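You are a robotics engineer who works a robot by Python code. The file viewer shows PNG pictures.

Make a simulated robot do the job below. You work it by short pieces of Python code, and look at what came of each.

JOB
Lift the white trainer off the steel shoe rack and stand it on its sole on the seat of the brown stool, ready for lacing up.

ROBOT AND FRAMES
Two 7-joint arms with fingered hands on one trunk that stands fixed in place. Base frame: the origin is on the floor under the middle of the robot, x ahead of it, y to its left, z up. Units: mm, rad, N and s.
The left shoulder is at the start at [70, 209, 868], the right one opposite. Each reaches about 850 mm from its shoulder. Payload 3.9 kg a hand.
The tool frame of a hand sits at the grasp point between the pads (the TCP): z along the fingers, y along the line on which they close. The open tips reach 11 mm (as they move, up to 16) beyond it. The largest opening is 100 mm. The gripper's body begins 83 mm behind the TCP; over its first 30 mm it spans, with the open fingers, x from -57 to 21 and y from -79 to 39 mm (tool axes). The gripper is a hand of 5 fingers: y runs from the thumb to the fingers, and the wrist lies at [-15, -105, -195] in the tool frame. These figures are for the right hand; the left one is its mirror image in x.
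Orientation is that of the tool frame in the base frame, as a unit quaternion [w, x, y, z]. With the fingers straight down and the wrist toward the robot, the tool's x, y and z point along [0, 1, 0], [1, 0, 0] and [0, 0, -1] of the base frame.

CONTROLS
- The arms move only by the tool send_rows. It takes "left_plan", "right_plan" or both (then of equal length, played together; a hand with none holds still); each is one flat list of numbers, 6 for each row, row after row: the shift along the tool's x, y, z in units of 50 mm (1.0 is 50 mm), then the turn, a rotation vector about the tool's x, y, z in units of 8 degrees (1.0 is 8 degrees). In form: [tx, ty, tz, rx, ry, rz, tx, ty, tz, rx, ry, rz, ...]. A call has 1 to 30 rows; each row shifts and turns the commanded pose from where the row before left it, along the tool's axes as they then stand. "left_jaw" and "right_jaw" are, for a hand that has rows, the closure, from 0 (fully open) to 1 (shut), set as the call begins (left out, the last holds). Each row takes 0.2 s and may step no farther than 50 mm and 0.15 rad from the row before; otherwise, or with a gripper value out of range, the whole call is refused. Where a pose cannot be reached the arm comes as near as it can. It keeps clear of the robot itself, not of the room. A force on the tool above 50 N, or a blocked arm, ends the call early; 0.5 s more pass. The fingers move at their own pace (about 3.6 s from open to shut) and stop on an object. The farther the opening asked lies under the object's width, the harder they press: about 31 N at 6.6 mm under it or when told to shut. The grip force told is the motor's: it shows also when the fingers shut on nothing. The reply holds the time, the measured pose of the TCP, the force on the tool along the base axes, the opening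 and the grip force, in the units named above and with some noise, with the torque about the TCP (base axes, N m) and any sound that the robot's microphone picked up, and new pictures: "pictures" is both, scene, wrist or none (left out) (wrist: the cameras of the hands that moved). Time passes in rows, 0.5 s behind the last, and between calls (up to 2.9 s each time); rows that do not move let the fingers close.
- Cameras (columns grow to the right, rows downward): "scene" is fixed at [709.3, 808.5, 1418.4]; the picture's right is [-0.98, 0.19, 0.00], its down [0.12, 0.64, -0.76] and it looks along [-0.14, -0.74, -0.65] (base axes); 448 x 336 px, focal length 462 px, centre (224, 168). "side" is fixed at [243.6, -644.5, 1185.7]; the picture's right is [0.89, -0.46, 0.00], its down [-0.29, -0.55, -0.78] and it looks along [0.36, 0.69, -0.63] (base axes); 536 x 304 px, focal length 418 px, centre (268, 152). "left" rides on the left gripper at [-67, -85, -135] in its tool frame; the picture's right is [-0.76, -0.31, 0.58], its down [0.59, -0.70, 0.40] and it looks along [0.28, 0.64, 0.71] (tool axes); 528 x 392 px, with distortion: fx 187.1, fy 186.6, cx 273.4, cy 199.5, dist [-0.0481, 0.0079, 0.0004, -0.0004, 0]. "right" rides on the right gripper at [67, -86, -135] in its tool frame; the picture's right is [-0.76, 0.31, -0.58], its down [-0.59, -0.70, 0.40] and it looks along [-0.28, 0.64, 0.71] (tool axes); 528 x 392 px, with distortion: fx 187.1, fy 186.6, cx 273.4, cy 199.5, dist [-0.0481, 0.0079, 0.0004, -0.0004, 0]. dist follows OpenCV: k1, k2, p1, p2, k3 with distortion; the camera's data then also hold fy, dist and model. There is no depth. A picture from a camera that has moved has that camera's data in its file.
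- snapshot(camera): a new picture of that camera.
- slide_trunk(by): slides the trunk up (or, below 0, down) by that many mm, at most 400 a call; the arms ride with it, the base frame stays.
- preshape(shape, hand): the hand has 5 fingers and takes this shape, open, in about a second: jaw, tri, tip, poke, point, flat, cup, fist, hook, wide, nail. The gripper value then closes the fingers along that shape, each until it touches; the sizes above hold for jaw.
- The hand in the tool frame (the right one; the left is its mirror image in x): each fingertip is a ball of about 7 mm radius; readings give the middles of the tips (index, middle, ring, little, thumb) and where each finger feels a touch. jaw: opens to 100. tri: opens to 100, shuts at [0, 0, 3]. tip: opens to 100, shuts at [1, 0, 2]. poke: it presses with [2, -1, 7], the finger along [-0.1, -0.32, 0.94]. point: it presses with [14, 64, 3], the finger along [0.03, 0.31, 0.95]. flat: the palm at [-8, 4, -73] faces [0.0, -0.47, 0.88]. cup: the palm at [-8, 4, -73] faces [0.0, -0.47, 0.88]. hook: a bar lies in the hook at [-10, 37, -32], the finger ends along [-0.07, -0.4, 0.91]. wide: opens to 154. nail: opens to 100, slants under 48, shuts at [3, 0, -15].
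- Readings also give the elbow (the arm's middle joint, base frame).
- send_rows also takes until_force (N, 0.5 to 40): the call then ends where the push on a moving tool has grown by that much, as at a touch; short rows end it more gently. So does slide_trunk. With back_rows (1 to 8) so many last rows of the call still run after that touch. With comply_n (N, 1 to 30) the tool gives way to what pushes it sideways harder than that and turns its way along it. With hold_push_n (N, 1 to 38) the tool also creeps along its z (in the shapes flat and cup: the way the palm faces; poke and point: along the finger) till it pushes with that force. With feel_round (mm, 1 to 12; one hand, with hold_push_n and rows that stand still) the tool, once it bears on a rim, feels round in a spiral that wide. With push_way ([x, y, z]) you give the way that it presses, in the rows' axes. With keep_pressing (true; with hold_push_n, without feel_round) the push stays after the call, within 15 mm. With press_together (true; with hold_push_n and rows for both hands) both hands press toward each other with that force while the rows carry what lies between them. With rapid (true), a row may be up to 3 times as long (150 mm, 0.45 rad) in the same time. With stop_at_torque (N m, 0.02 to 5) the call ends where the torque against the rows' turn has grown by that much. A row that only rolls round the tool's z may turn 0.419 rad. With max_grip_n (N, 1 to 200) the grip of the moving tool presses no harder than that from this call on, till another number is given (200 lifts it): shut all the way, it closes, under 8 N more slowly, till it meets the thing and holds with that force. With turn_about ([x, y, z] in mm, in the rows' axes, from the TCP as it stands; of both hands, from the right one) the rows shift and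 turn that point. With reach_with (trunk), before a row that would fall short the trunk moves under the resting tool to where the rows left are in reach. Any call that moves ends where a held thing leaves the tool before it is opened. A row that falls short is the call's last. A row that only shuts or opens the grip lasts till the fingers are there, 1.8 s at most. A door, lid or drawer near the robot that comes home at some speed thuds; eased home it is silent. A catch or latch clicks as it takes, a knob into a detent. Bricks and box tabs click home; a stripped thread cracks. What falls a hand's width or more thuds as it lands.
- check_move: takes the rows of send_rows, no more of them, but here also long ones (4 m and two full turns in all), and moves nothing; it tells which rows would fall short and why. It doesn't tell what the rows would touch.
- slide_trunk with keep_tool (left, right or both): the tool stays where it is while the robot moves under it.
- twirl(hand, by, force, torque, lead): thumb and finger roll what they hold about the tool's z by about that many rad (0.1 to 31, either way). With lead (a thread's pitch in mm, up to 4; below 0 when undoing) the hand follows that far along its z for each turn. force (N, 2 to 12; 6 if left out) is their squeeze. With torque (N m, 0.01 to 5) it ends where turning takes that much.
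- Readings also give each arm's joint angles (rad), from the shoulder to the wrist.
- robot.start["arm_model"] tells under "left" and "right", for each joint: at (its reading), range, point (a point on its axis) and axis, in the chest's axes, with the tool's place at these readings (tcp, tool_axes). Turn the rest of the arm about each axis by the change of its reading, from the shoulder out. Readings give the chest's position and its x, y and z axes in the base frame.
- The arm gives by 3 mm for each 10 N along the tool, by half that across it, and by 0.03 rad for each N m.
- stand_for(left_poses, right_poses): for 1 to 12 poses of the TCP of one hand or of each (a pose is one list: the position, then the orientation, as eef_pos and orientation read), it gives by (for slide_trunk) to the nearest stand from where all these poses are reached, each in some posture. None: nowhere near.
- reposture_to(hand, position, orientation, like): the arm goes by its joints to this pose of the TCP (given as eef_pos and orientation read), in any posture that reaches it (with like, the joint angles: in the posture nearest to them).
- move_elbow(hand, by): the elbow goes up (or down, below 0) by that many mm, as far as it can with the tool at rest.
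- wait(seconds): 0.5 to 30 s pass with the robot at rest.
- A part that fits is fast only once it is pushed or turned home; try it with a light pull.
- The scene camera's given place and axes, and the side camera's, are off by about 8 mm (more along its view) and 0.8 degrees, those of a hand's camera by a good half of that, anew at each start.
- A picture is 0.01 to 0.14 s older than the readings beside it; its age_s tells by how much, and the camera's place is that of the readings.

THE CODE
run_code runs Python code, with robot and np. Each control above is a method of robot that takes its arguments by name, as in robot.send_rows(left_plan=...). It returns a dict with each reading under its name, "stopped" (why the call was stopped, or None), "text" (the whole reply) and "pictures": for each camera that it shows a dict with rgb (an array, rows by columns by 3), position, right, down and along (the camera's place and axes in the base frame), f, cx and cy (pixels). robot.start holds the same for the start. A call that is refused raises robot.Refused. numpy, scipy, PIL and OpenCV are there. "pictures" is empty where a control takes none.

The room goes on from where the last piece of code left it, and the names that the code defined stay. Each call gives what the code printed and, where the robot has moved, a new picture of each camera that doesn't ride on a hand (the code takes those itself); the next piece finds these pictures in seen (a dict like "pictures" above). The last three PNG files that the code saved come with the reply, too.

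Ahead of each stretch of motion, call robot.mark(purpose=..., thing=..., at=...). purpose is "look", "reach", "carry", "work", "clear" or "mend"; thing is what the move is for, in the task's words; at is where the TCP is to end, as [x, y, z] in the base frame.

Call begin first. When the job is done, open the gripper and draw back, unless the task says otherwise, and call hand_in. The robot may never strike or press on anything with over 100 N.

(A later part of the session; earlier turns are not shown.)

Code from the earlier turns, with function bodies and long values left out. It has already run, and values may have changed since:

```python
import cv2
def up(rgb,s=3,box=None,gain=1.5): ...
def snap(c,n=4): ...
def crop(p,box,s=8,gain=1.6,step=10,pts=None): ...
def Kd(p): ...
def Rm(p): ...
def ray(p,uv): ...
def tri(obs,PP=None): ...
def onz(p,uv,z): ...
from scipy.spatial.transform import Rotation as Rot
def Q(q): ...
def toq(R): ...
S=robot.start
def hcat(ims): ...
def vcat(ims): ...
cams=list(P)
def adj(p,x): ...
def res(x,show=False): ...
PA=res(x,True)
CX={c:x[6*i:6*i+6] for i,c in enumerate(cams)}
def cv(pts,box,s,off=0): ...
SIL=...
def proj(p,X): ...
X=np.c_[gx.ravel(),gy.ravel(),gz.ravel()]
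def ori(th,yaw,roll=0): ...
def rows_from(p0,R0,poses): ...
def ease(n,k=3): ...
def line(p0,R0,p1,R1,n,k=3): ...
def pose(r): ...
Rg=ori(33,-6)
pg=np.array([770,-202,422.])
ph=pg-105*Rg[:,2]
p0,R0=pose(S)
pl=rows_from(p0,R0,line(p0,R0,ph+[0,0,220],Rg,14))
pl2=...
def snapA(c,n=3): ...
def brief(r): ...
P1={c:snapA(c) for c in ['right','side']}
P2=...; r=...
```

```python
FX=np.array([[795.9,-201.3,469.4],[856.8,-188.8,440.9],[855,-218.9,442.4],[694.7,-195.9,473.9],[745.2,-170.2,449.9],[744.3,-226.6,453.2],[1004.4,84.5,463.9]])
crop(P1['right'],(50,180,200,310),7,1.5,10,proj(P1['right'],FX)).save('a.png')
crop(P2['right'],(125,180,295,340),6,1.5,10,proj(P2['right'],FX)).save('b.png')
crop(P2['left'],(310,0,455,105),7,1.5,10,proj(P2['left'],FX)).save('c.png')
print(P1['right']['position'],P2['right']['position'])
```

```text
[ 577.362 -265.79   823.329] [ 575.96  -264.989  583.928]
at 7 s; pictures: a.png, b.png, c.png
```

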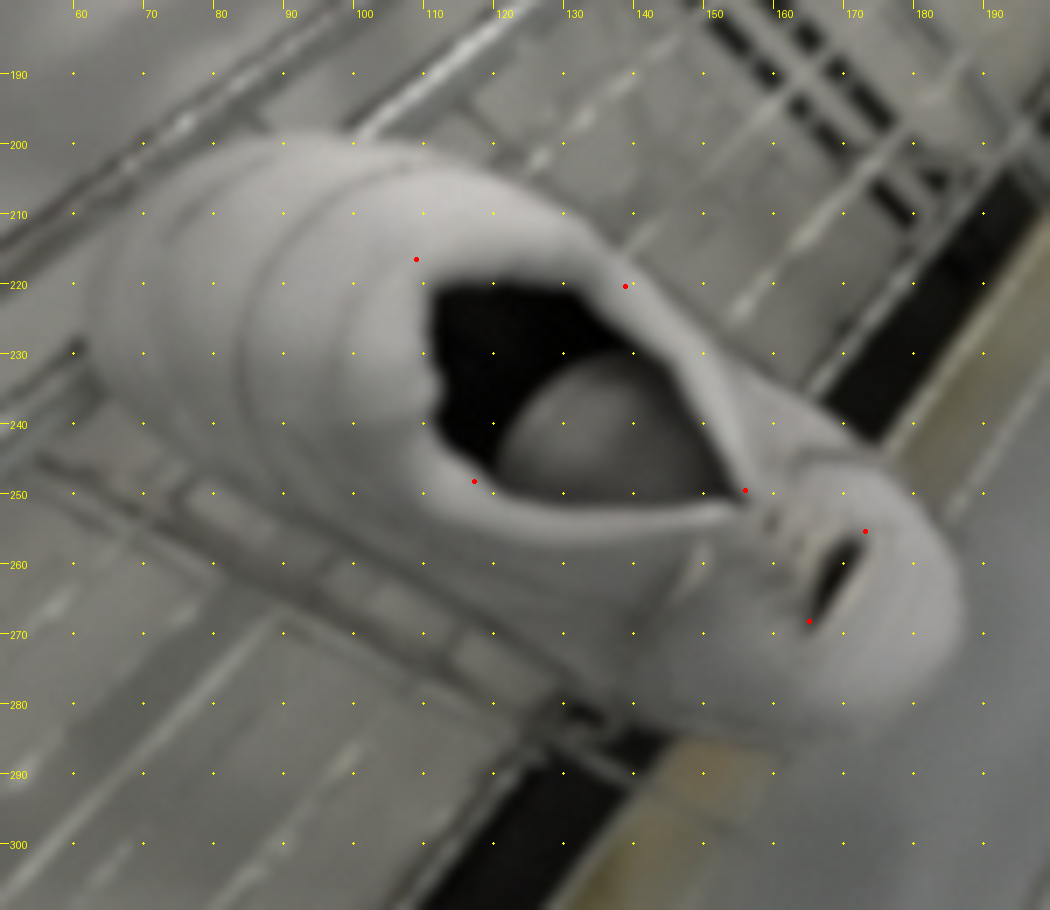

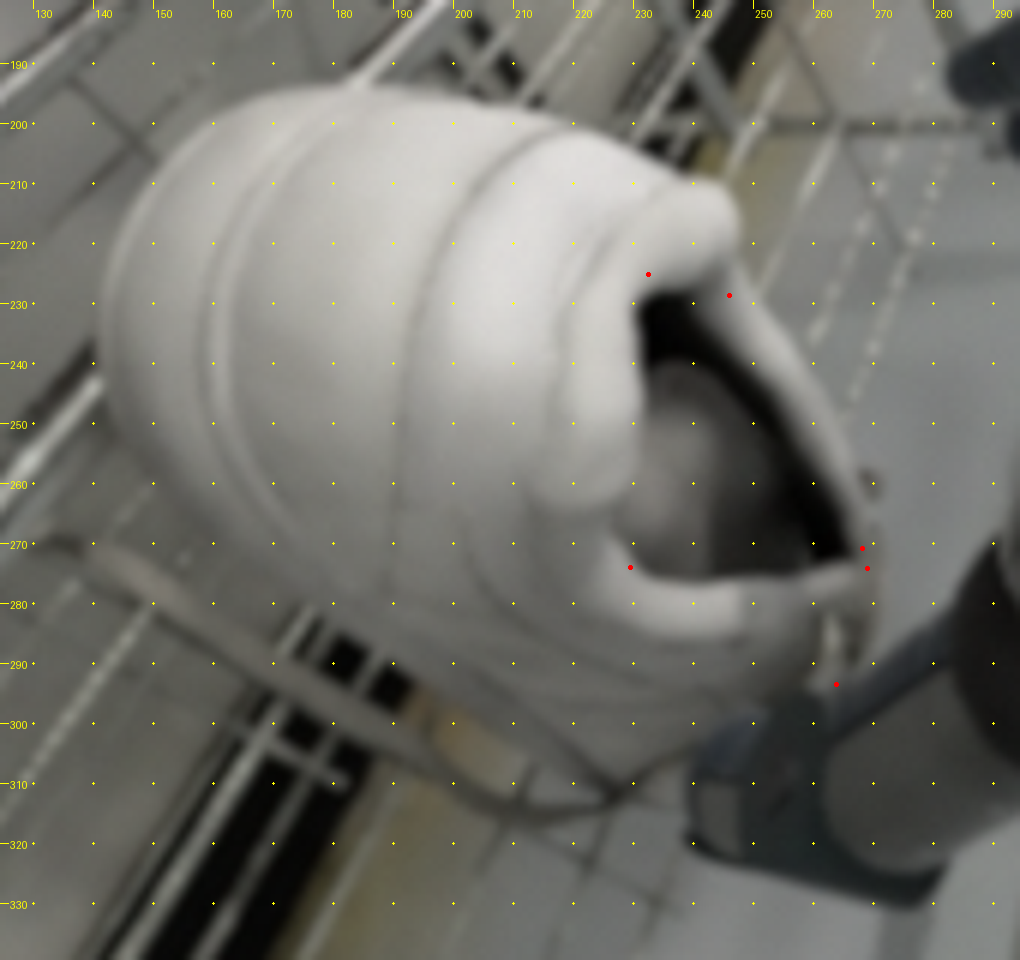

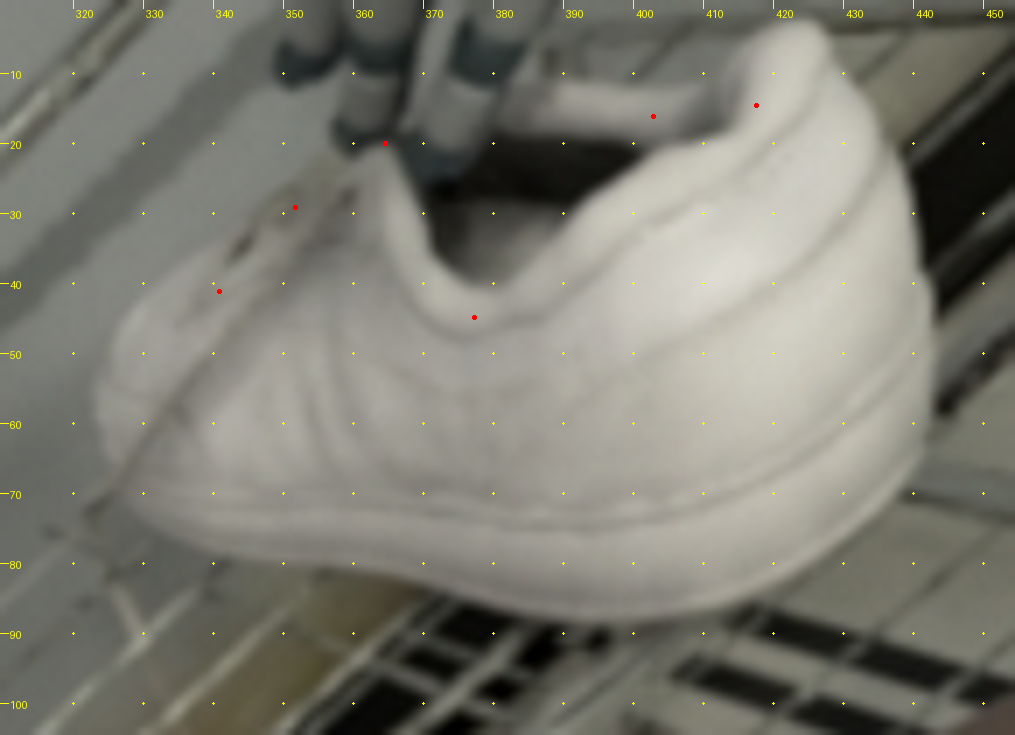

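```python
V=[(PA[c],SIL[c]) for c in SIL]+[
(P1['right'],cv([(85,330),(95,260),(140,195),(210,150),(300,130),(380,140),(470,168),(570,215),(640,275),(715,350),(800,400),(880,460),(940,530),(965,600),(950,670),(890,725),(820,740),(730,735),(650,715),(560,665),(450,595),(340,535),(230,480),(150,425),(100,380)],(50,180),7)),
(P2['right'],cv([(100,330),(115,240),(170,150),(250,100),(340,85),(450,95),(550,115),(620,140),(680,175),(725,185),(742,230),(750,290),(810,380),(855,470),(875,560),(875,630),(830,700),(720,755),(620,792),(540,745),(460,685),(380,640),(300,595),(210,530),(140,460),(108,400)],(125,180),6)),
(P2['left'],cv([(95,400),(115,330),(170,265),(250,215),(330,160),(385,135),(480,90),(560,80),(710,80),(760,40),(800,17),(825,35),(860,100),(905,170),(925,270),(937,340),(925,450),(870,520),(790,585),(700,618),(620,625),(520,612),(400,580),(300,567),(210,555),(140,515),(105,460)],(310,0),7))]
ins=np.ones(len(X),bool)
for p,s in V:
    m=np.zeros((400*4,540*4),np.uint8);cv2.fillPoly(m,[np.round(s*4).astype(np.int32)],1)
    uv=np.clip(np.round(proj(p,X)*4).astype(int),0,[2159,1599]); ins&=m[uv[:,1],uv[:,0]]>0
H=X[ins]
zs=list(range(366,490,12));print('   ',''.join('%9d'%z for z in zs))
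for xx in range(676,960,15):
    s=''
    for z in zs:
        m=(H[:,0]==xx)&(H[:,2]==z); s+=(' %4d/%3d'%((H[m,1].min()+H[m,1].max())/2,np.ptp(H[m,1])+2) if m.any() else '     -   ')
    print(xx,s)
PP={'r1':P1['right'],'r2':P2['right'],'l2':P2['left'],**PA}
print('lace R end',tri({'r2':(130,270),'side':(362,281),'r1':(55,245)},PP))
print('lace R bend',tri({'r2':(211,316),'side':(413,260),'right':(216.5,162)},PP))
print('lace L bend',tri({'scene':(82.5,248),'l2':(324,80),'left':(349,133)},PP))
print('lace L end',onz(PA['scene'],(90,271),378))
for th,g in [(33,[770,-202,422]),(33,[778,-202,424]),(35,[780,-202,424])]:
    R=ori(th,-5);L=(H-g)@R;print(th,g)
    for z0 in range(-100,20,10):
        s=''
        for xa,xb in [(22,32),(12,22),(-5,12),(-20,-5),(-36,-20),(-57,-36)]:
            m=(L[:,2]>=z0-5)&(L[:,2]<z0+5)&(L[:,0]>=xa)&(L[:,0]<xb); s+=' %4d..%3d'%(L[m,1].min(),L[m,1].max()) if m.any() else '     -    '
        print('%4d'%z0,s)
```

```text
366      378      390      402      414      426      438      450      462      474      486
676      -    -198/ 22 -199/ 48 -197/ 48 -196/ 46 -196/ 42 -190/ 26 -184/  6     -        -        -   
691  -202/ 34 -198/ 62 -198/ 74 -200/ 74 -200/ 70 -197/ 64 -196/ 58 -195/ 52 -194/ 42 -190/ 22 -185/  4
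706  -201/ 52 -199/ 76 -198/ 86 -200/ 86 -201/ 84 -200/ 78 -199/ 72 -197/ 64 -197/ 56 -195/ 40     -   
721  -200/ 62 -199/ 80 -197/ 92 -199/ 92 -201/ 88 -203/ 88 -202/ 82 -200/ 74 -195/ 56 -194/ 22     -   
736  -202/ 66 -200/ 86 -198/ 94 -199/ 92 -201/ 92 -203/ 88 -203/ 84 -199/ 68 -199/ 48 -196/ 22     -   
751  -202/ 70 -201/ 84 -199/ 92 -199/ 92 -202/ 90 -203/ 88 -203/ 80 -201/ 68 -199/ 48 -198/ 22     -   
766  -204/ 70 -202/ 86 -200/ 94 -201/ 92 -202/ 90 -205/ 88 -205/ 80 -203/ 68 -201/ 48 -200/ 18     -   
781  -204/ 70 -203/ 88 -200/ 94 -202/ 94 -204/ 90 -206/ 86 -206/ 78 -203/ 64 -201/ 40 -201/  8     -   
796  -206/ 70 -203/ 88 -201/ 96 -203/ 92 -205/ 88 -207/ 84 -205/ 76 -201/ 56 -200/ 30     -        -   
811  -206/ 74 -203/ 92 -202/ 94 -203/ 92 -205/ 88 -206/ 86 -203/ 68 -202/ 46 -202/ 18     -        -   
826  -206/ 78 -204/ 94 -202/ 94 -203/ 92 -205/ 88 -204/ 82 -202/ 62 -201/ 40     -        -        -   
841  -207/ 80 -203/ 96 -201/ 96 -203/ 92 -204/ 86 -202/ 74 -200/ 58 -204/ 30     -        -        -   
856  -206/ 82 -203/ 96 -202/ 94 -202/ 90 -202/ 82 -200/ 70 -202/ 46     -        -        -        -   
871  -206/ 82 -203/ 92 -201/ 92 -201/ 84 -199/ 72 -197/ 60 -200/ 18     -        -        -        -   
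886  -207/ 76 -203/ 84 -200/ 86 -198/ 74 -197/ 60 -197/ 44     -        -        -        -        -   
901  -208/ 70 -204/ 78 -200/ 74 -197/ 64 -194/ 50 -193/  4     -        -        -        -        -   
916  -210/ 58 -204/ 66 -199/ 60 -195/ 52 -191/ 28     -        -        -        -        -        -   
931  -211/ 44 -206/ 46 -199/ 44 -197/ 32     -        -        -        -        -        -        -   
946  -219/ 16 -217/ 12 -212/  2     -        -        -        -        -        -        -        -   
lace R end (array([ 697.4, -254.9,  370.1]), {'r2': array([1.1, 0.7]), 'side': array([-0.5,  0.4]), 'r1': array([0.1, 0. ])})
lace R bend (array([ 841.1, -267. ,  376.1]), {'r2': array([ 1. , -1.2]), 'side': array([ 0.8, -0.7]), 'right': array([-0. ,  1.2])})
lace L bend (array([ 944. , -168.6,  351.8]), {'scene': array([0., 1.]), 'l2': array([ 0.2, -1.5]), 'left': array([0.1, 0.2])})
lace L end [915.498 -59.577 378.   ]
33 [770, -202, 422]
-100     3..  9     -         -         -         -         -    
 -90   -10.. 19    6..  8     -         -         -         -    
 -80   -21.. 24  -15.. 18    1..  7     -         -         -    
 -70   -29.. 29  -22.. 25  -11.. 16    1..  5     -         -    
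 -60   -34.. 31  -28.. 30  -19.. 26   -8.. 13    0..  4     -    
 -50   -40.. 35  -37.. 34  -29.. 31  -19.. 20   -6.. 11     -    
 -40   -46.. 38  -43.. 36  -36.. 33  -29.. 29  -20.. 19   -1..  5
 -30   -47.. 40  -47.. 39  -42.. 36  -35.. 33  -27.. 28  -12.. 17
 -20   -47.. 41  -46.. 40  -45.. 38  -40.. 35  -33.. 32  -20.. 24
 -10   -47.. 43  -46.. 42  -47.. 41  -46.. 36  -40.. 35  -27.. 28
   0   -46.. 46  -45.. 44  -46.. 43  -45.. 39  -44.. 38  -33.. 35
  10   -44.. 46  -45.. 47  -45.. 46  -45.. 41  -44.. 40  -38.. 39
33 [778, -202, 424]
-100      -         -         -         -         -         -    
 -90     1.. 11     -         -         -         -         -    
 -80   -19.. 22   -3.. 10    3..  5     -         -         -    
 -70   -27.. 28  -16.. 19   -7.. 12     -         -         -    
 -60   -37.. 31  -28.. 29  -19.. 20   -8.. 11     -         -    
 -50   -40.. 33  -31.. 32  -29.. 25  -18.. 20   -6..  9     -    
 -40   -48.. 36  -39.. 34  -34.. 31  -27.. 25  -18.. 17     -    
 -30   -48.. 38  -44.. 37  -40.. 34  -34.. 29  -21.. 22   -6.. 13
 -20   -47.. 41  -47.. 40  -45.. 38  -40.. 33  -29.. 30  -14.. 18
 -10   -46.. 42  -47.. 40  -47.. 39  -44.. 36  -36.. 35  -21.. 24
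   0   -46.. 44  -47.. 43  -47.. 43  -45.. 37  -42.. 37  -29.. 31
  10   -45.. 46  -45.. 45  -46.. 44  -45.. 41  -44.. 40  -36.. 37
35 [780, -202, 424]
-100      -         -         -         -         -         -    
 -90   -14.. 17    4..  4     -         -         -         -    
 -80   -24.. 22   -7.. 12    1..  7     -         -         -    
 -70   -29.. 28  -16.. 23  -10.. 12     -         -         -    
 -60   -37.. 31  -28.. 29  -21.. 20   -8.. 11     -         -    
 -50   -44.. 34  -33.. 32  -29.. 27  -19.. 20   -6..  9     -    
 -40   -48.. 36  -41.. 35  -36.. 33  -27.. 24  -18.. 17     -    
 -30   -47.. 38  -45.. 37  -40.. 34  -35.. 29  -22.. 22   -6..  7
 -20   -47.. 41  -48.. 40  -47.. 36  -40.. 33  -29.. 30  -14.. 18
 -10   -47.. 42  -48.. 42  -47.. 39  -45.. 36  -36.. 35  -21.. 24
   0   -46.. 44  -47.. 43  -47.. 41  -45.. 37  -42.. 37  -25.. 29
  10   -46.. 46  -46.. 45  -46.. 44  -45.. 41  -43.. 40  -32.. 35
at 7 s; pictures: none, as the robot has not moved
```

```python
Rg=ori(33,-5);pg=np.array([776,-204,423.])
p0,R0=pose(r);pm=pg-35*Rg[:,2]
robot.mark(purpose='reach',thing='white trainer',at=[float(v) for v in pg])
r=robot.send_rows(right_plan=rows_from(p0,R0,line(p0,R0,pm,Rg,5,2)));brief(r)
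if r['stopped'] is None and np.linalg.norm(r['right_contact_force'])<3:
    p0,R0=pose(r)
    r=robot.send_rows(right_plan=rows_from(p0,R0,line(p0,R0,pg,Rg,7,1)),until_force=5);brief(r)
P3={c:snapA(c) for c in cams}
up(P3['right']['rgb'],2).save('a.png');crop(P3['scene'],(65,145,215,275),6).save('b.png');crop(P3['left'],(310,0,455,105),6).save('c.png')
```

```text
clock: 8.4
right_eef_pos: [756.5, -202.6, 451.8]
right_orientation: [0.282, 0.041, 0.958, -0.011]
right_contact_force: [0.2, 0.2, 0.0]
right_ft_torque: [0.0, -0.02, 0.0]
right_width: 99.9
right_finger_force: 0.1
right_shape: jaw
right_fingertips: [[5.6, 55.1, 0.0], [-10.9, 57.4, 3.1], [-28.1, 57.0, -0.3], [-42.5, 52.5, -20.8], [-0.5, -57.8, 2.5]]
right_joint angles: [1.747, 0.597, 1.164, 0.878, -0.363, -0.953, -1.497]
right_elbow: [321.6, -346.7, 661.2]
right joints allow a turn about the tool's z of: [3.491, -0.349]
trunk travel left (down, up): [-269.0, 571.0]
chest position: [0.3, -0.6, 628.3] | stopped: None
clock: 10.2
right_eef_pos: [774.8, -203.9, 424.1]
right_orientation: [0.282, 0.042, 0.958, -0.01]
right_contact_force: [-0.5, 2.8, 3.0]
right_ft_torque: [0.03, 0.04, -0.05]
right_width: 100.0
right_finger_force: 0.1
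right_shape: jaw
right_fingertips: [[6.2, 57.5, -1.2], [-10.9, 57.4, 3.1], [-28.1, 57.0, -0.3], [-42.5, 52.5, -20.8], [-0.5, -57.8, 2.5]]
right_touch: [[12.4, 35.6, -41.4], -, -, -, -]
right_joint angles: [1.637, 0.478, 1.215, 0.639, -0.293, -1.023, -1.585]
right_elbow: [340.9, -317.1, 635.7]
right joints allow a turn about the tool's z of: [3.316, -0.175]
trunk travel left (down, up): [-269.0, 571.0]
chest position: [0.1, -0.5, 628.4] | stopped: None
at 10 s; pictures: scene, side, a.png, b.png, c.png
```

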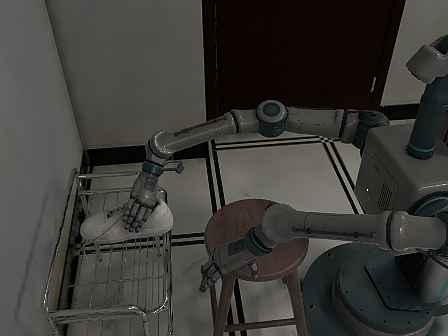

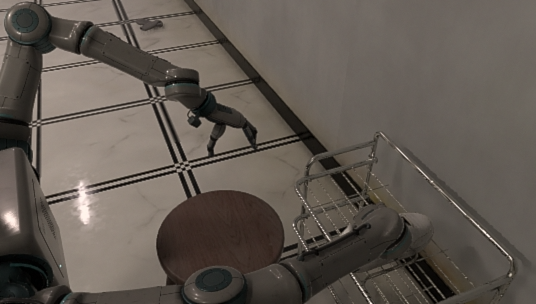

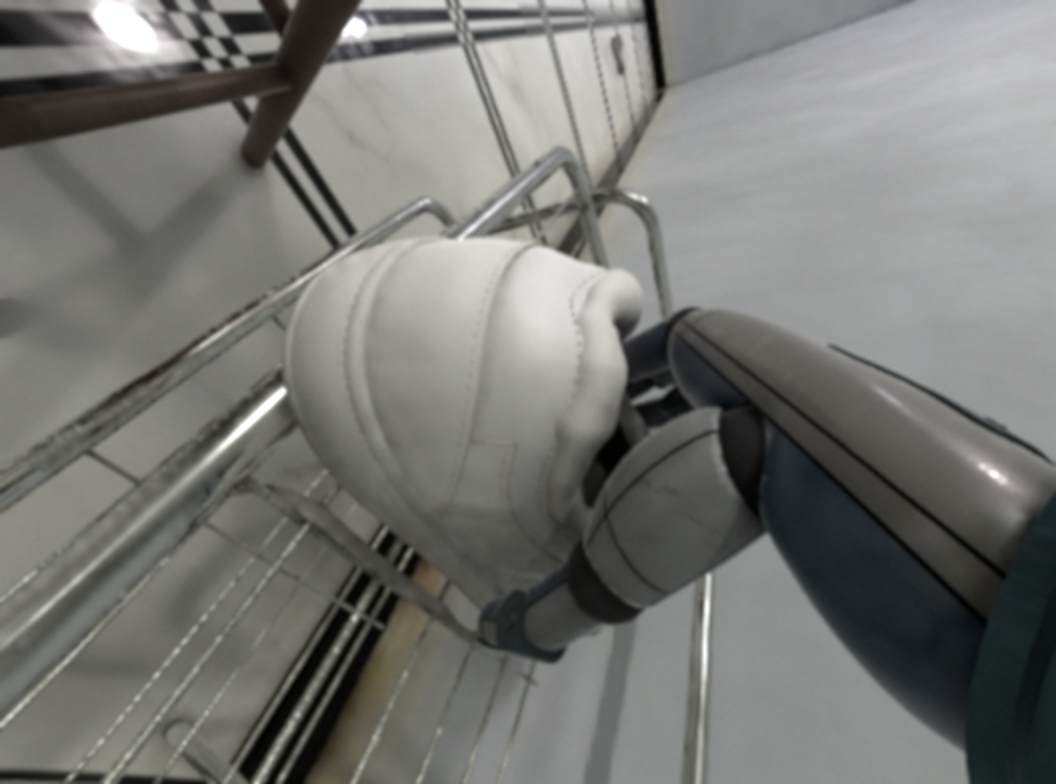

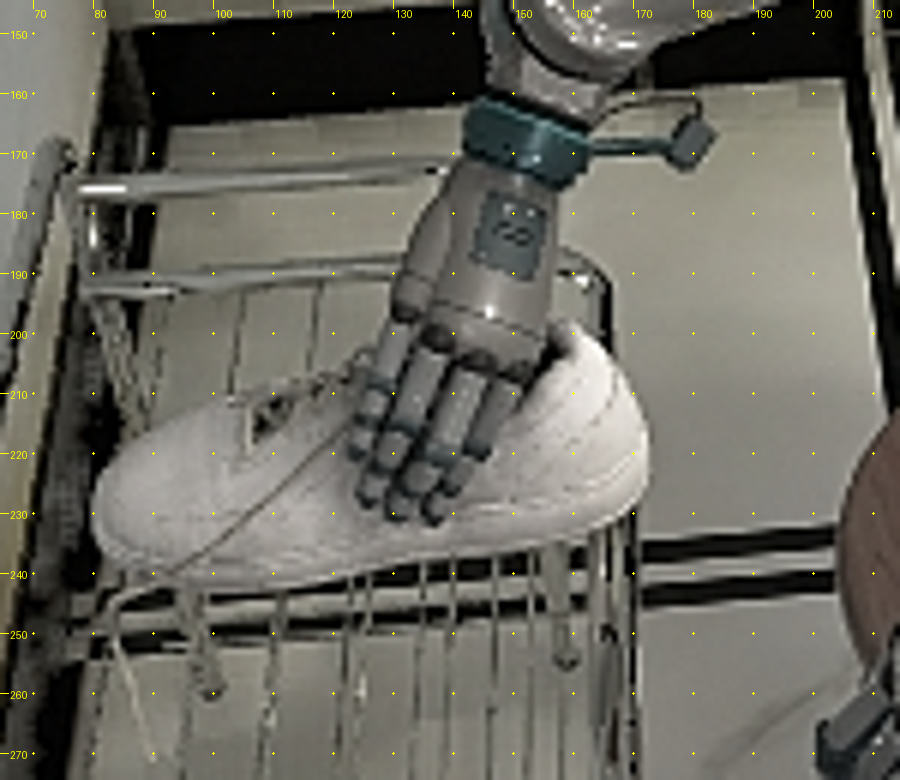

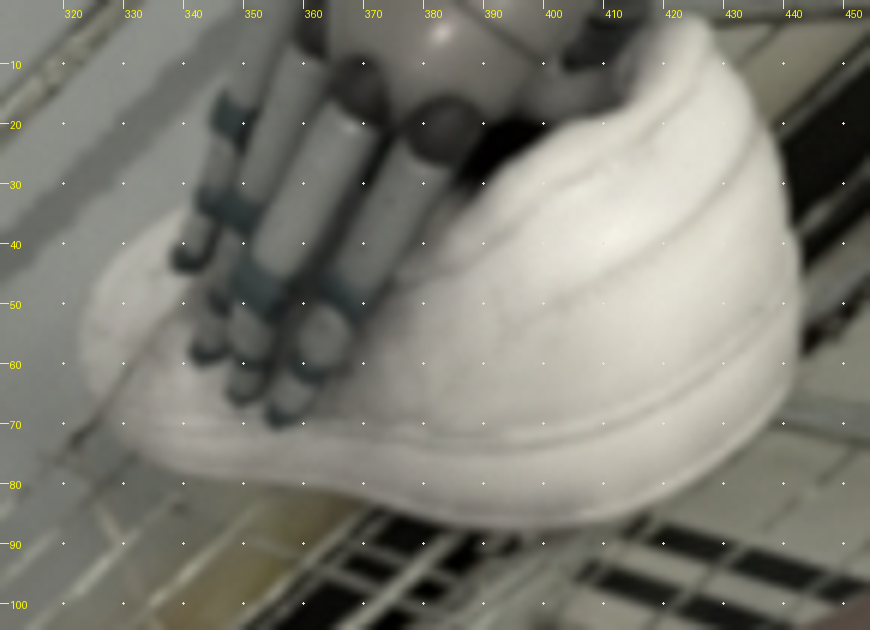

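```python
p0,R0=pose(r);pg2=p0+[1,3,1]
robot.mark(purpose='reach',thing='white trainer',at=[float(v) for v in pg2])
r=robot.send_rows(right_plan=rows_from(p0,R0,[(pg2,R0)]*6),right_jaw=1);brief(r)
P4={c:snapA(c) for c in cams};rgrasp=r
up(P4['right']['rgb'],2).save('a.png');crop(P4['scene'],(65,145,215,275),6).save('b.png');crop(P4['left'],(310,0,455,105),6).save('c.png')
```

```text
clock: 11.8
right_eef_pos: [776.0, -202.1, 424.9]
right_orientation: [0.286, 0.045, 0.957, -0.017]
right_contact_force: [-2.6, 0.1, 3.4]
right_mean force: [0.19, 0.12, 2.01]
right_ft_torque: [-0.22, 0.13, -0.36]
right_width: 75.1
right_finger_force: 30.9
right_shape: jaw
right_fingertips: [[6.4, 49.1, 2.0], [-10.8, 44.7, 4.0], [-27.3, 44.1, 0.9], [-43.5, 44.5, -16.1], [0.2, -47.2, 3.8]]
right_touch: [[10.9, 31.9, -37.8], [-9.8, 40.5, 5.0], -, -, [0.5, -42.7, 3.9]]
right_joint angles: [1.646, 0.478, 1.201, 0.656, -0.311, -0.995, -1.578]
right_elbow: [338.4, -316.3, 637.0]
right joints allow a turn about the tool's z of: [3.316, -0.175]
trunk travel left (down, up): [-269.0, 571.0]
chest position: [0.0, -0.4, 628.4] | stopped: None
at 12 s; pictures: scene, side, a.png, b.png, c.png
```

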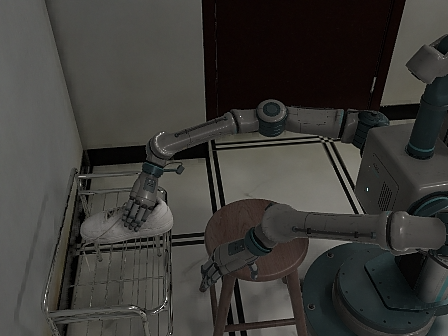

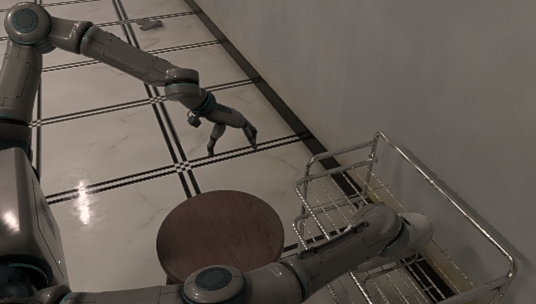

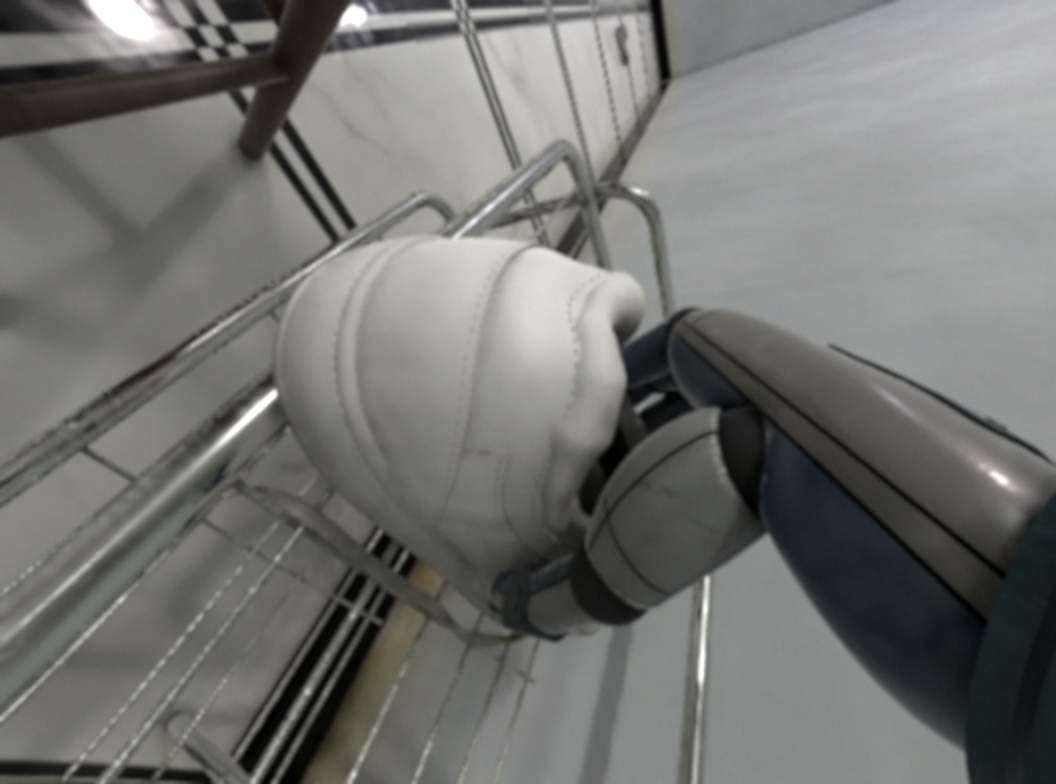

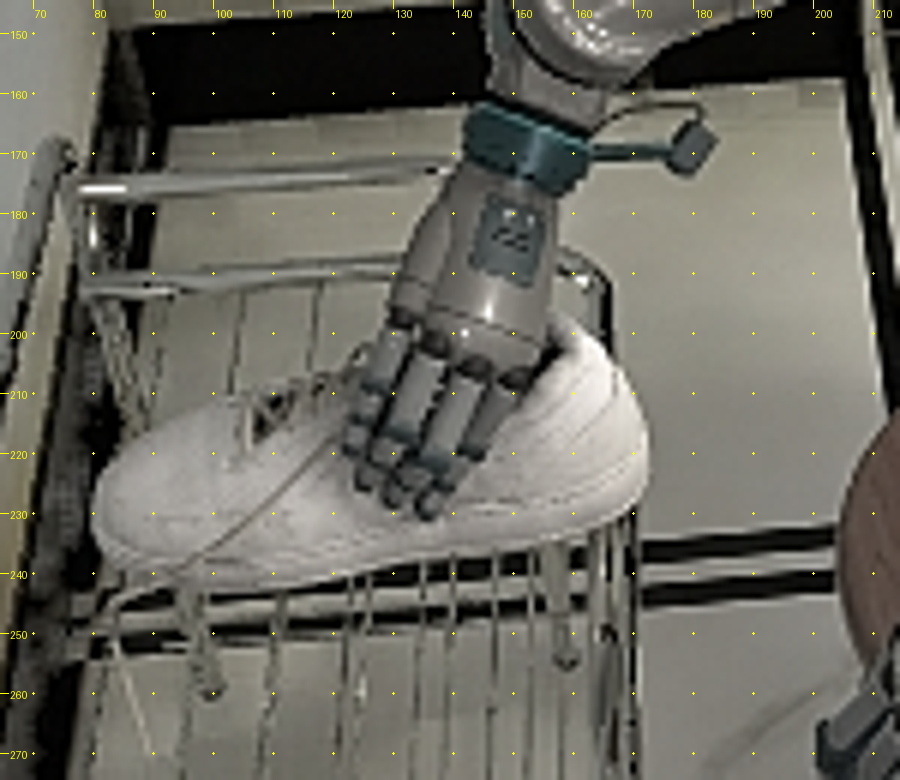

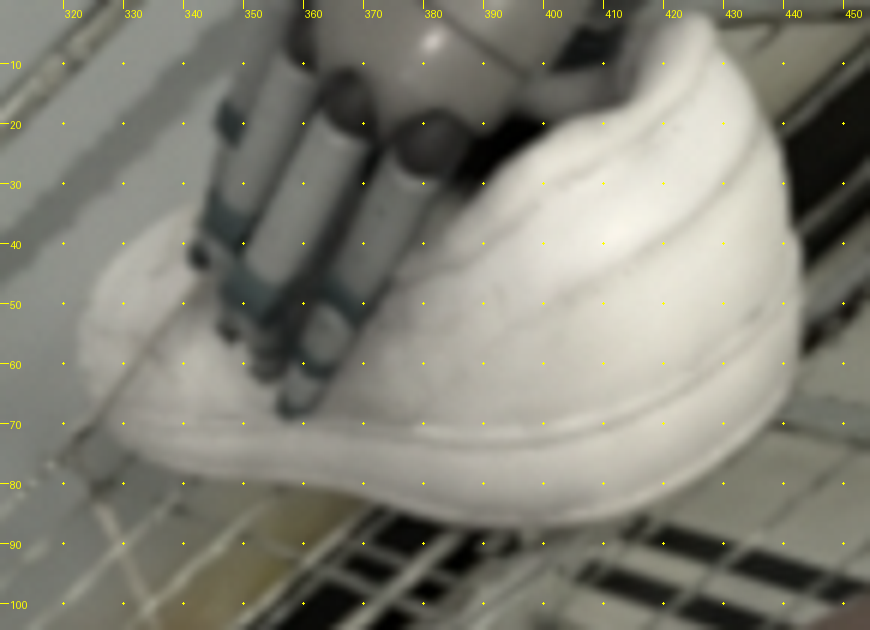

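```python
robot.mark(purpose='carry',thing='white trainer',at=[420,-42,498])
r=robot.slide_trunk(by=60,until_force=14);brief(r)
P5={c:snapA(c) for c in cams}
up(P5['right']['rgb'],2).save('a.png');crop(P5['scene'],(55,135,215,285),6).save('b.png');crop(P5['left'],(290,0,455,135),6).save('c.png')
```

```text
clock: 16.3
right_eef_pos: [777.1, -202.9, 480.6]
right_orientation: [0.284, 0.041, 0.958, -0.012]
right_contact_force: [0.0, 0.4, -3.1]
right_ft_torque: [0.0, 0.06, 0.02]
right_width: 71.5
right_finger_force: 30.9
right_shape: jaw
right_fingertips: [[6.4, 49.1, 2.0], [-10.3, 44.8, 3.6], [-27.3, 44.1, 0.9], [-43.5, 44.5, -16.1], [-0.1, -46.2, 3.8]]
right_touch: [[10.1, 32.0, -36.9], [-9.3, 41.2, 4.4], -, -, [1.4, -41.3, 4.9]]
right_joint angles: [1.628, 0.476, 1.23, 0.642, -0.318, -1.011, -1.585]
right_elbow: [336.0, -315.5, 691.0]
trunk travel left (down, up): [-329.0, 511.0]
chest position: [-0.3, -0.1, 687.3] | stopped: None
at 17 s; pictures: scene, side, a.png, b.png, c.png
```

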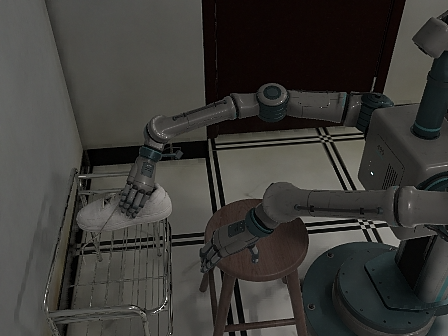

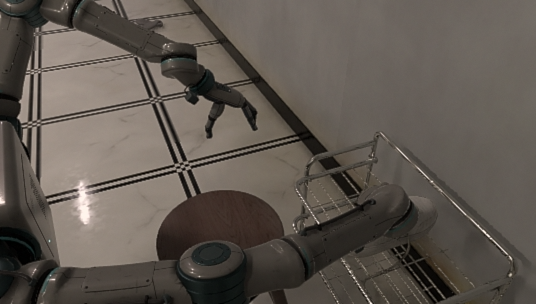

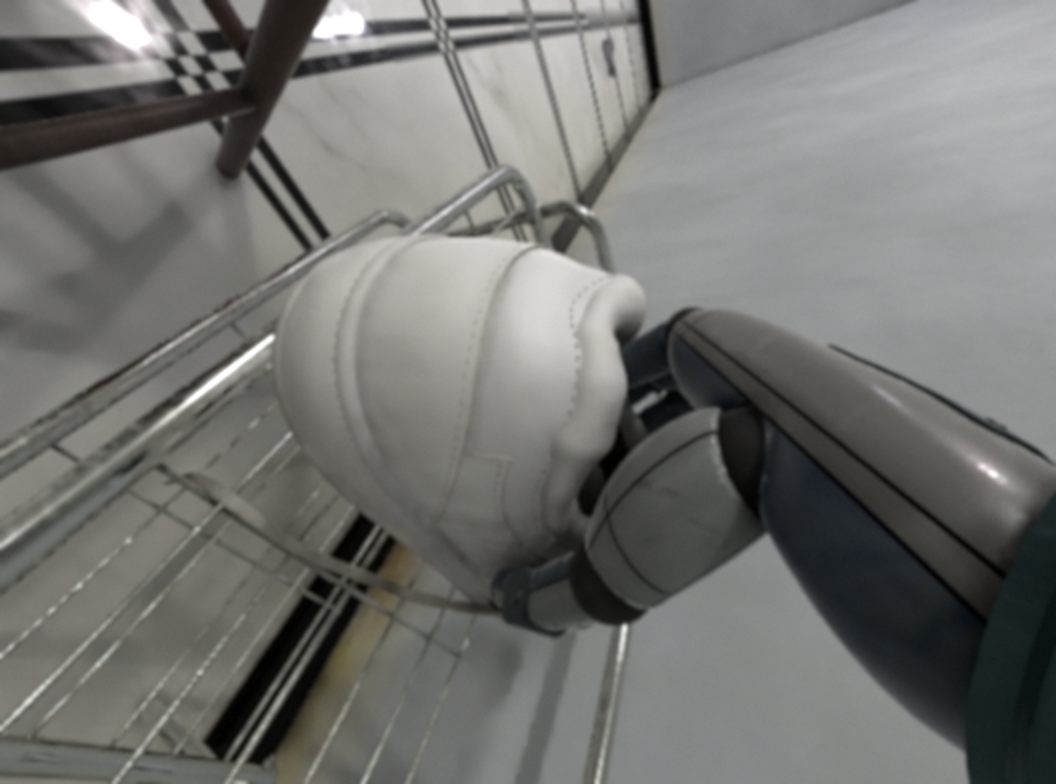

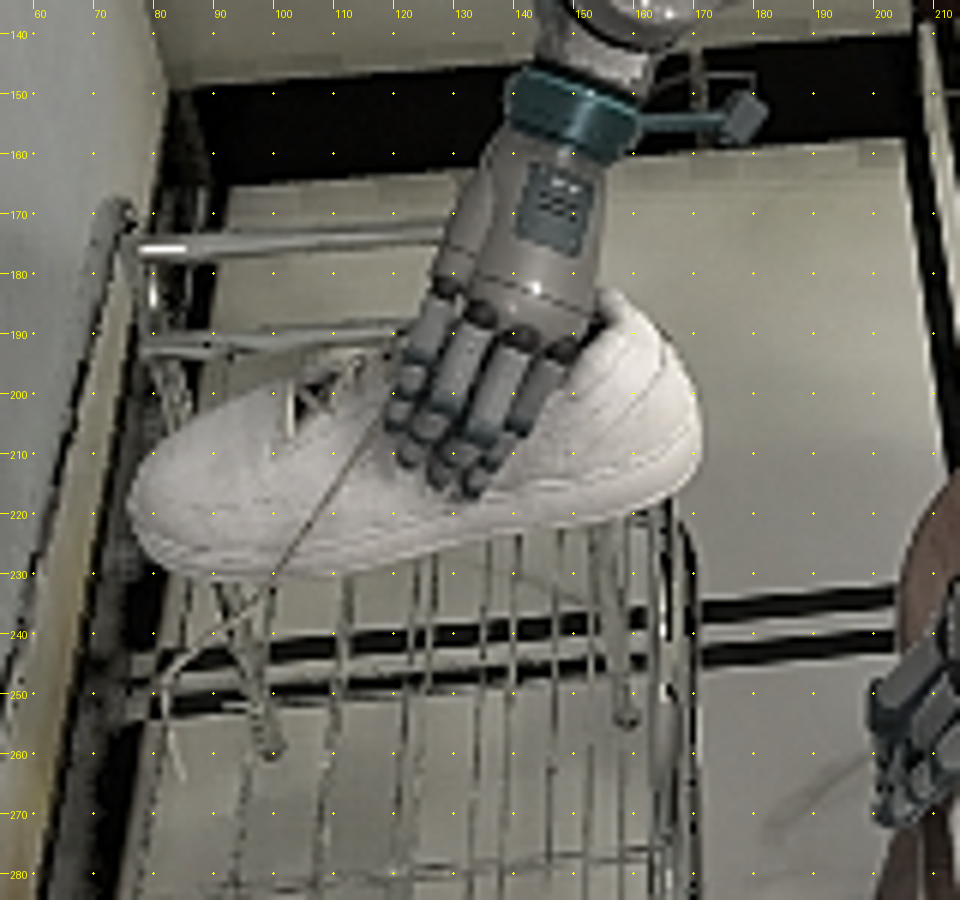

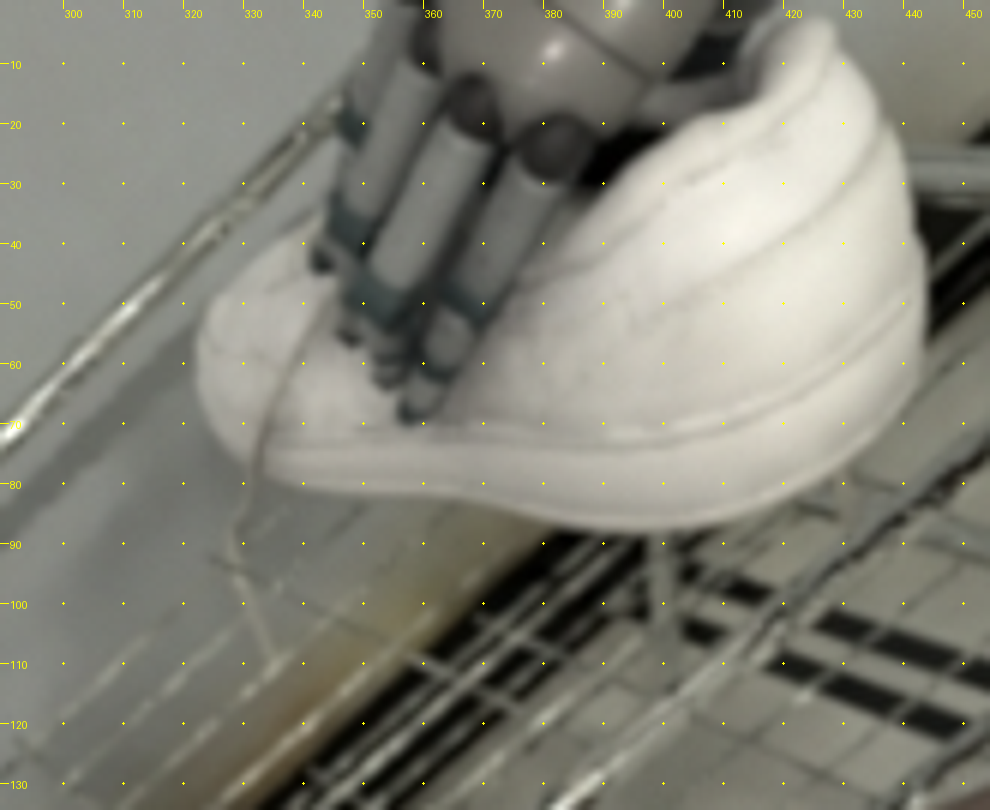

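```python
r=robot.slide_trunk(by=190);brief(r)
P6={c:snapA(c,1) for c in cams}
up(P6['right']['rgb'],2).save('a.png');crop(P6['scene'],(45,85,215,265),5).save('b.png');crop(P6['left'],(290,0,475,205),5).save('c.png')
```

```text
clock: 19.4
right_eef_pos: [777.0, -201.8, 670.4]
right_orientation: [0.284, 0.04, 0.958, -0.012]
right_contact_force: [-0.2, 0.0, -3.6]
right_ft_torque: [-0.05, 0.06, 0.02]
right_width: 72.3
right_finger_force: 30.9
right_shape: jaw
right_fingertips: [[6.1, 50.1, 2.2], [-10.6, 47.2, 3.9], [-27.3, 44.1, 0.9], [-43.5, 44.5, -16.1], [-0.7, -44.8, 3.9]]
right_touch: [[10.4, 33.0, -36.6], [-9.9, 42.5, 5.9], -, -, [0.1, -40.1, 5.1]]
right_joint angles: [1.627, 0.48, 1.243, 0.648, -0.33, -1.012, -1.58]
right_elbow: [337.7, -316.2, 885.2]
trunk travel left (down, up): [-519.0, 321.0]
chest position: [1.3, -1.5, 876.2] | stopped: None
at 20 s; pictures: scene, side, a.png, b.png, c.png
```

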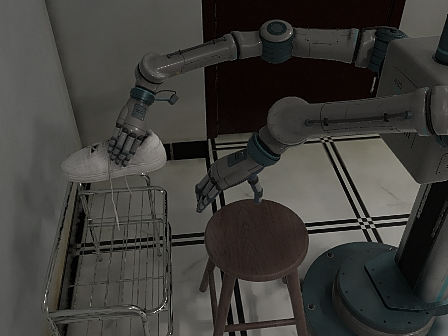

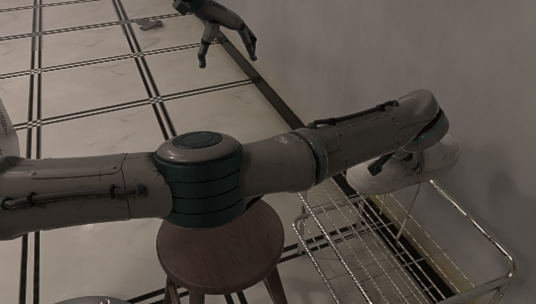

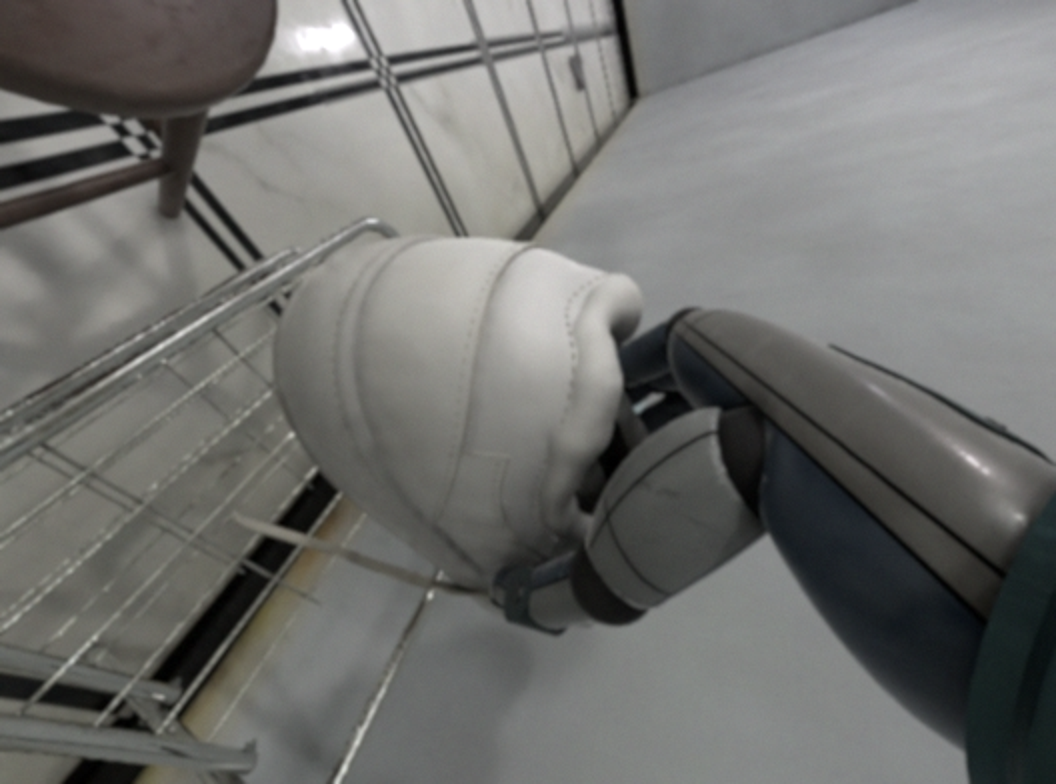

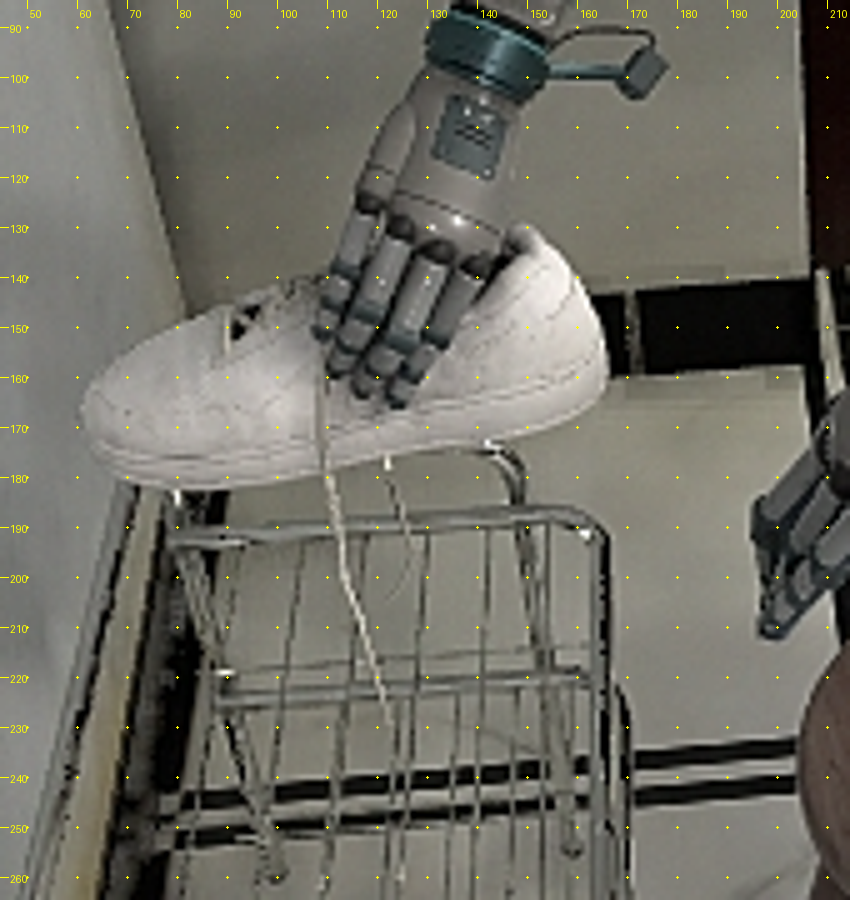

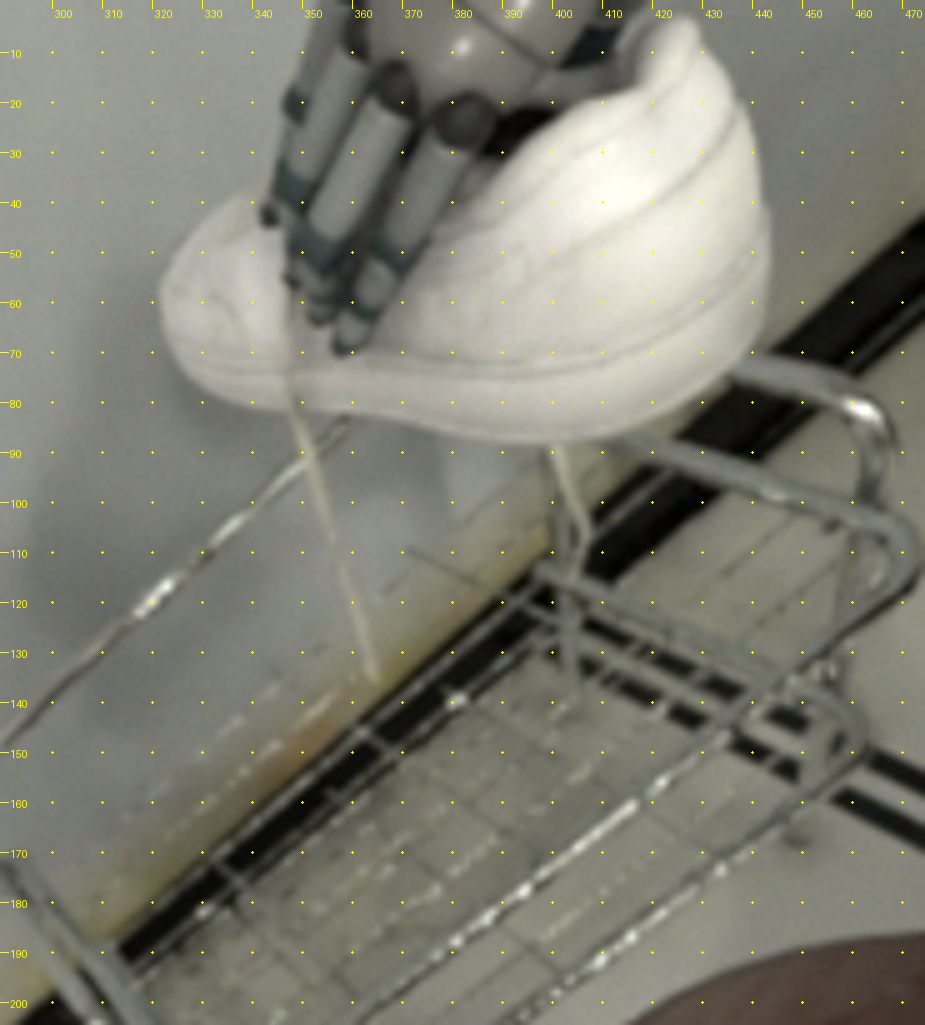

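```python
pa,Ra=pose(rgrasp);HL=(H[H[:,2]>=375]-pa)@Ra
def overlay(p,pts,box,s):
    m=np.zeros((400*4,540*4),np.uint8);uv=np.clip(np.round(proj(p,pts)*4).astype(int),0,[2159,1599]);m[uv[:,1],uv[:,0]]=1
    m=cv2.morphologyEx(m,cv2.MORPH_CLOSE,np.ones((15,15),np.uint8));c=max(cv2.findContours(m,cv2.RETR_EXTERNAL,cv2.CHAIN_APPROX_NONE)[0],key=len)[::14,0]/4
    return crop(p,box,s,pts=c)
p0,R0=pose(r);W=HL@R0.T+p0
hcat([overlay(P6['scene'],W,(50,115,180,195),6),overlay(P6['side'],W,(335,120,470,205),6)]).save('a.png')
Rp=ori(34,-25);pp=np.array([422,-29,524.])
path=[(p,R) for (p,_),(_,R) in zip(line(p0,R0,pp,Rp,22,5),line(p0,R0,pp,Rp,12,3)+[(pp,Rp)]*10)]
pl=rows_from(p0,R0,path)
print(robot.check_move(right_plan=rows_from(p0,R0,path+[(pp-[0,0,35],Rp),(pp-[0,0,25]-70*Rp[:,2],Rp),(pp+[0,-40,140],Rp)]))['text'])
```

```text
right hand would fall short: row 25 (row 25: joint 4 at its end (1 is at the shoulder); short by 64.0 mm and 0.0 rad; the last pose is in reach with the trunk moved by 50.0 mm; with reach_with the robot looks for a place from which the rows are in reach)
right fingertips at the last pose, as now bent (base frame): [[440.0, -23.0, 661.0], [453.0, -31.0, 669.0], [461.0, -41.0, 682.0], [465.0, -45.0, 702.0], [403.0, -108.0, 661.0]]
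at 23 s; pictures: scene, side, a.png
```

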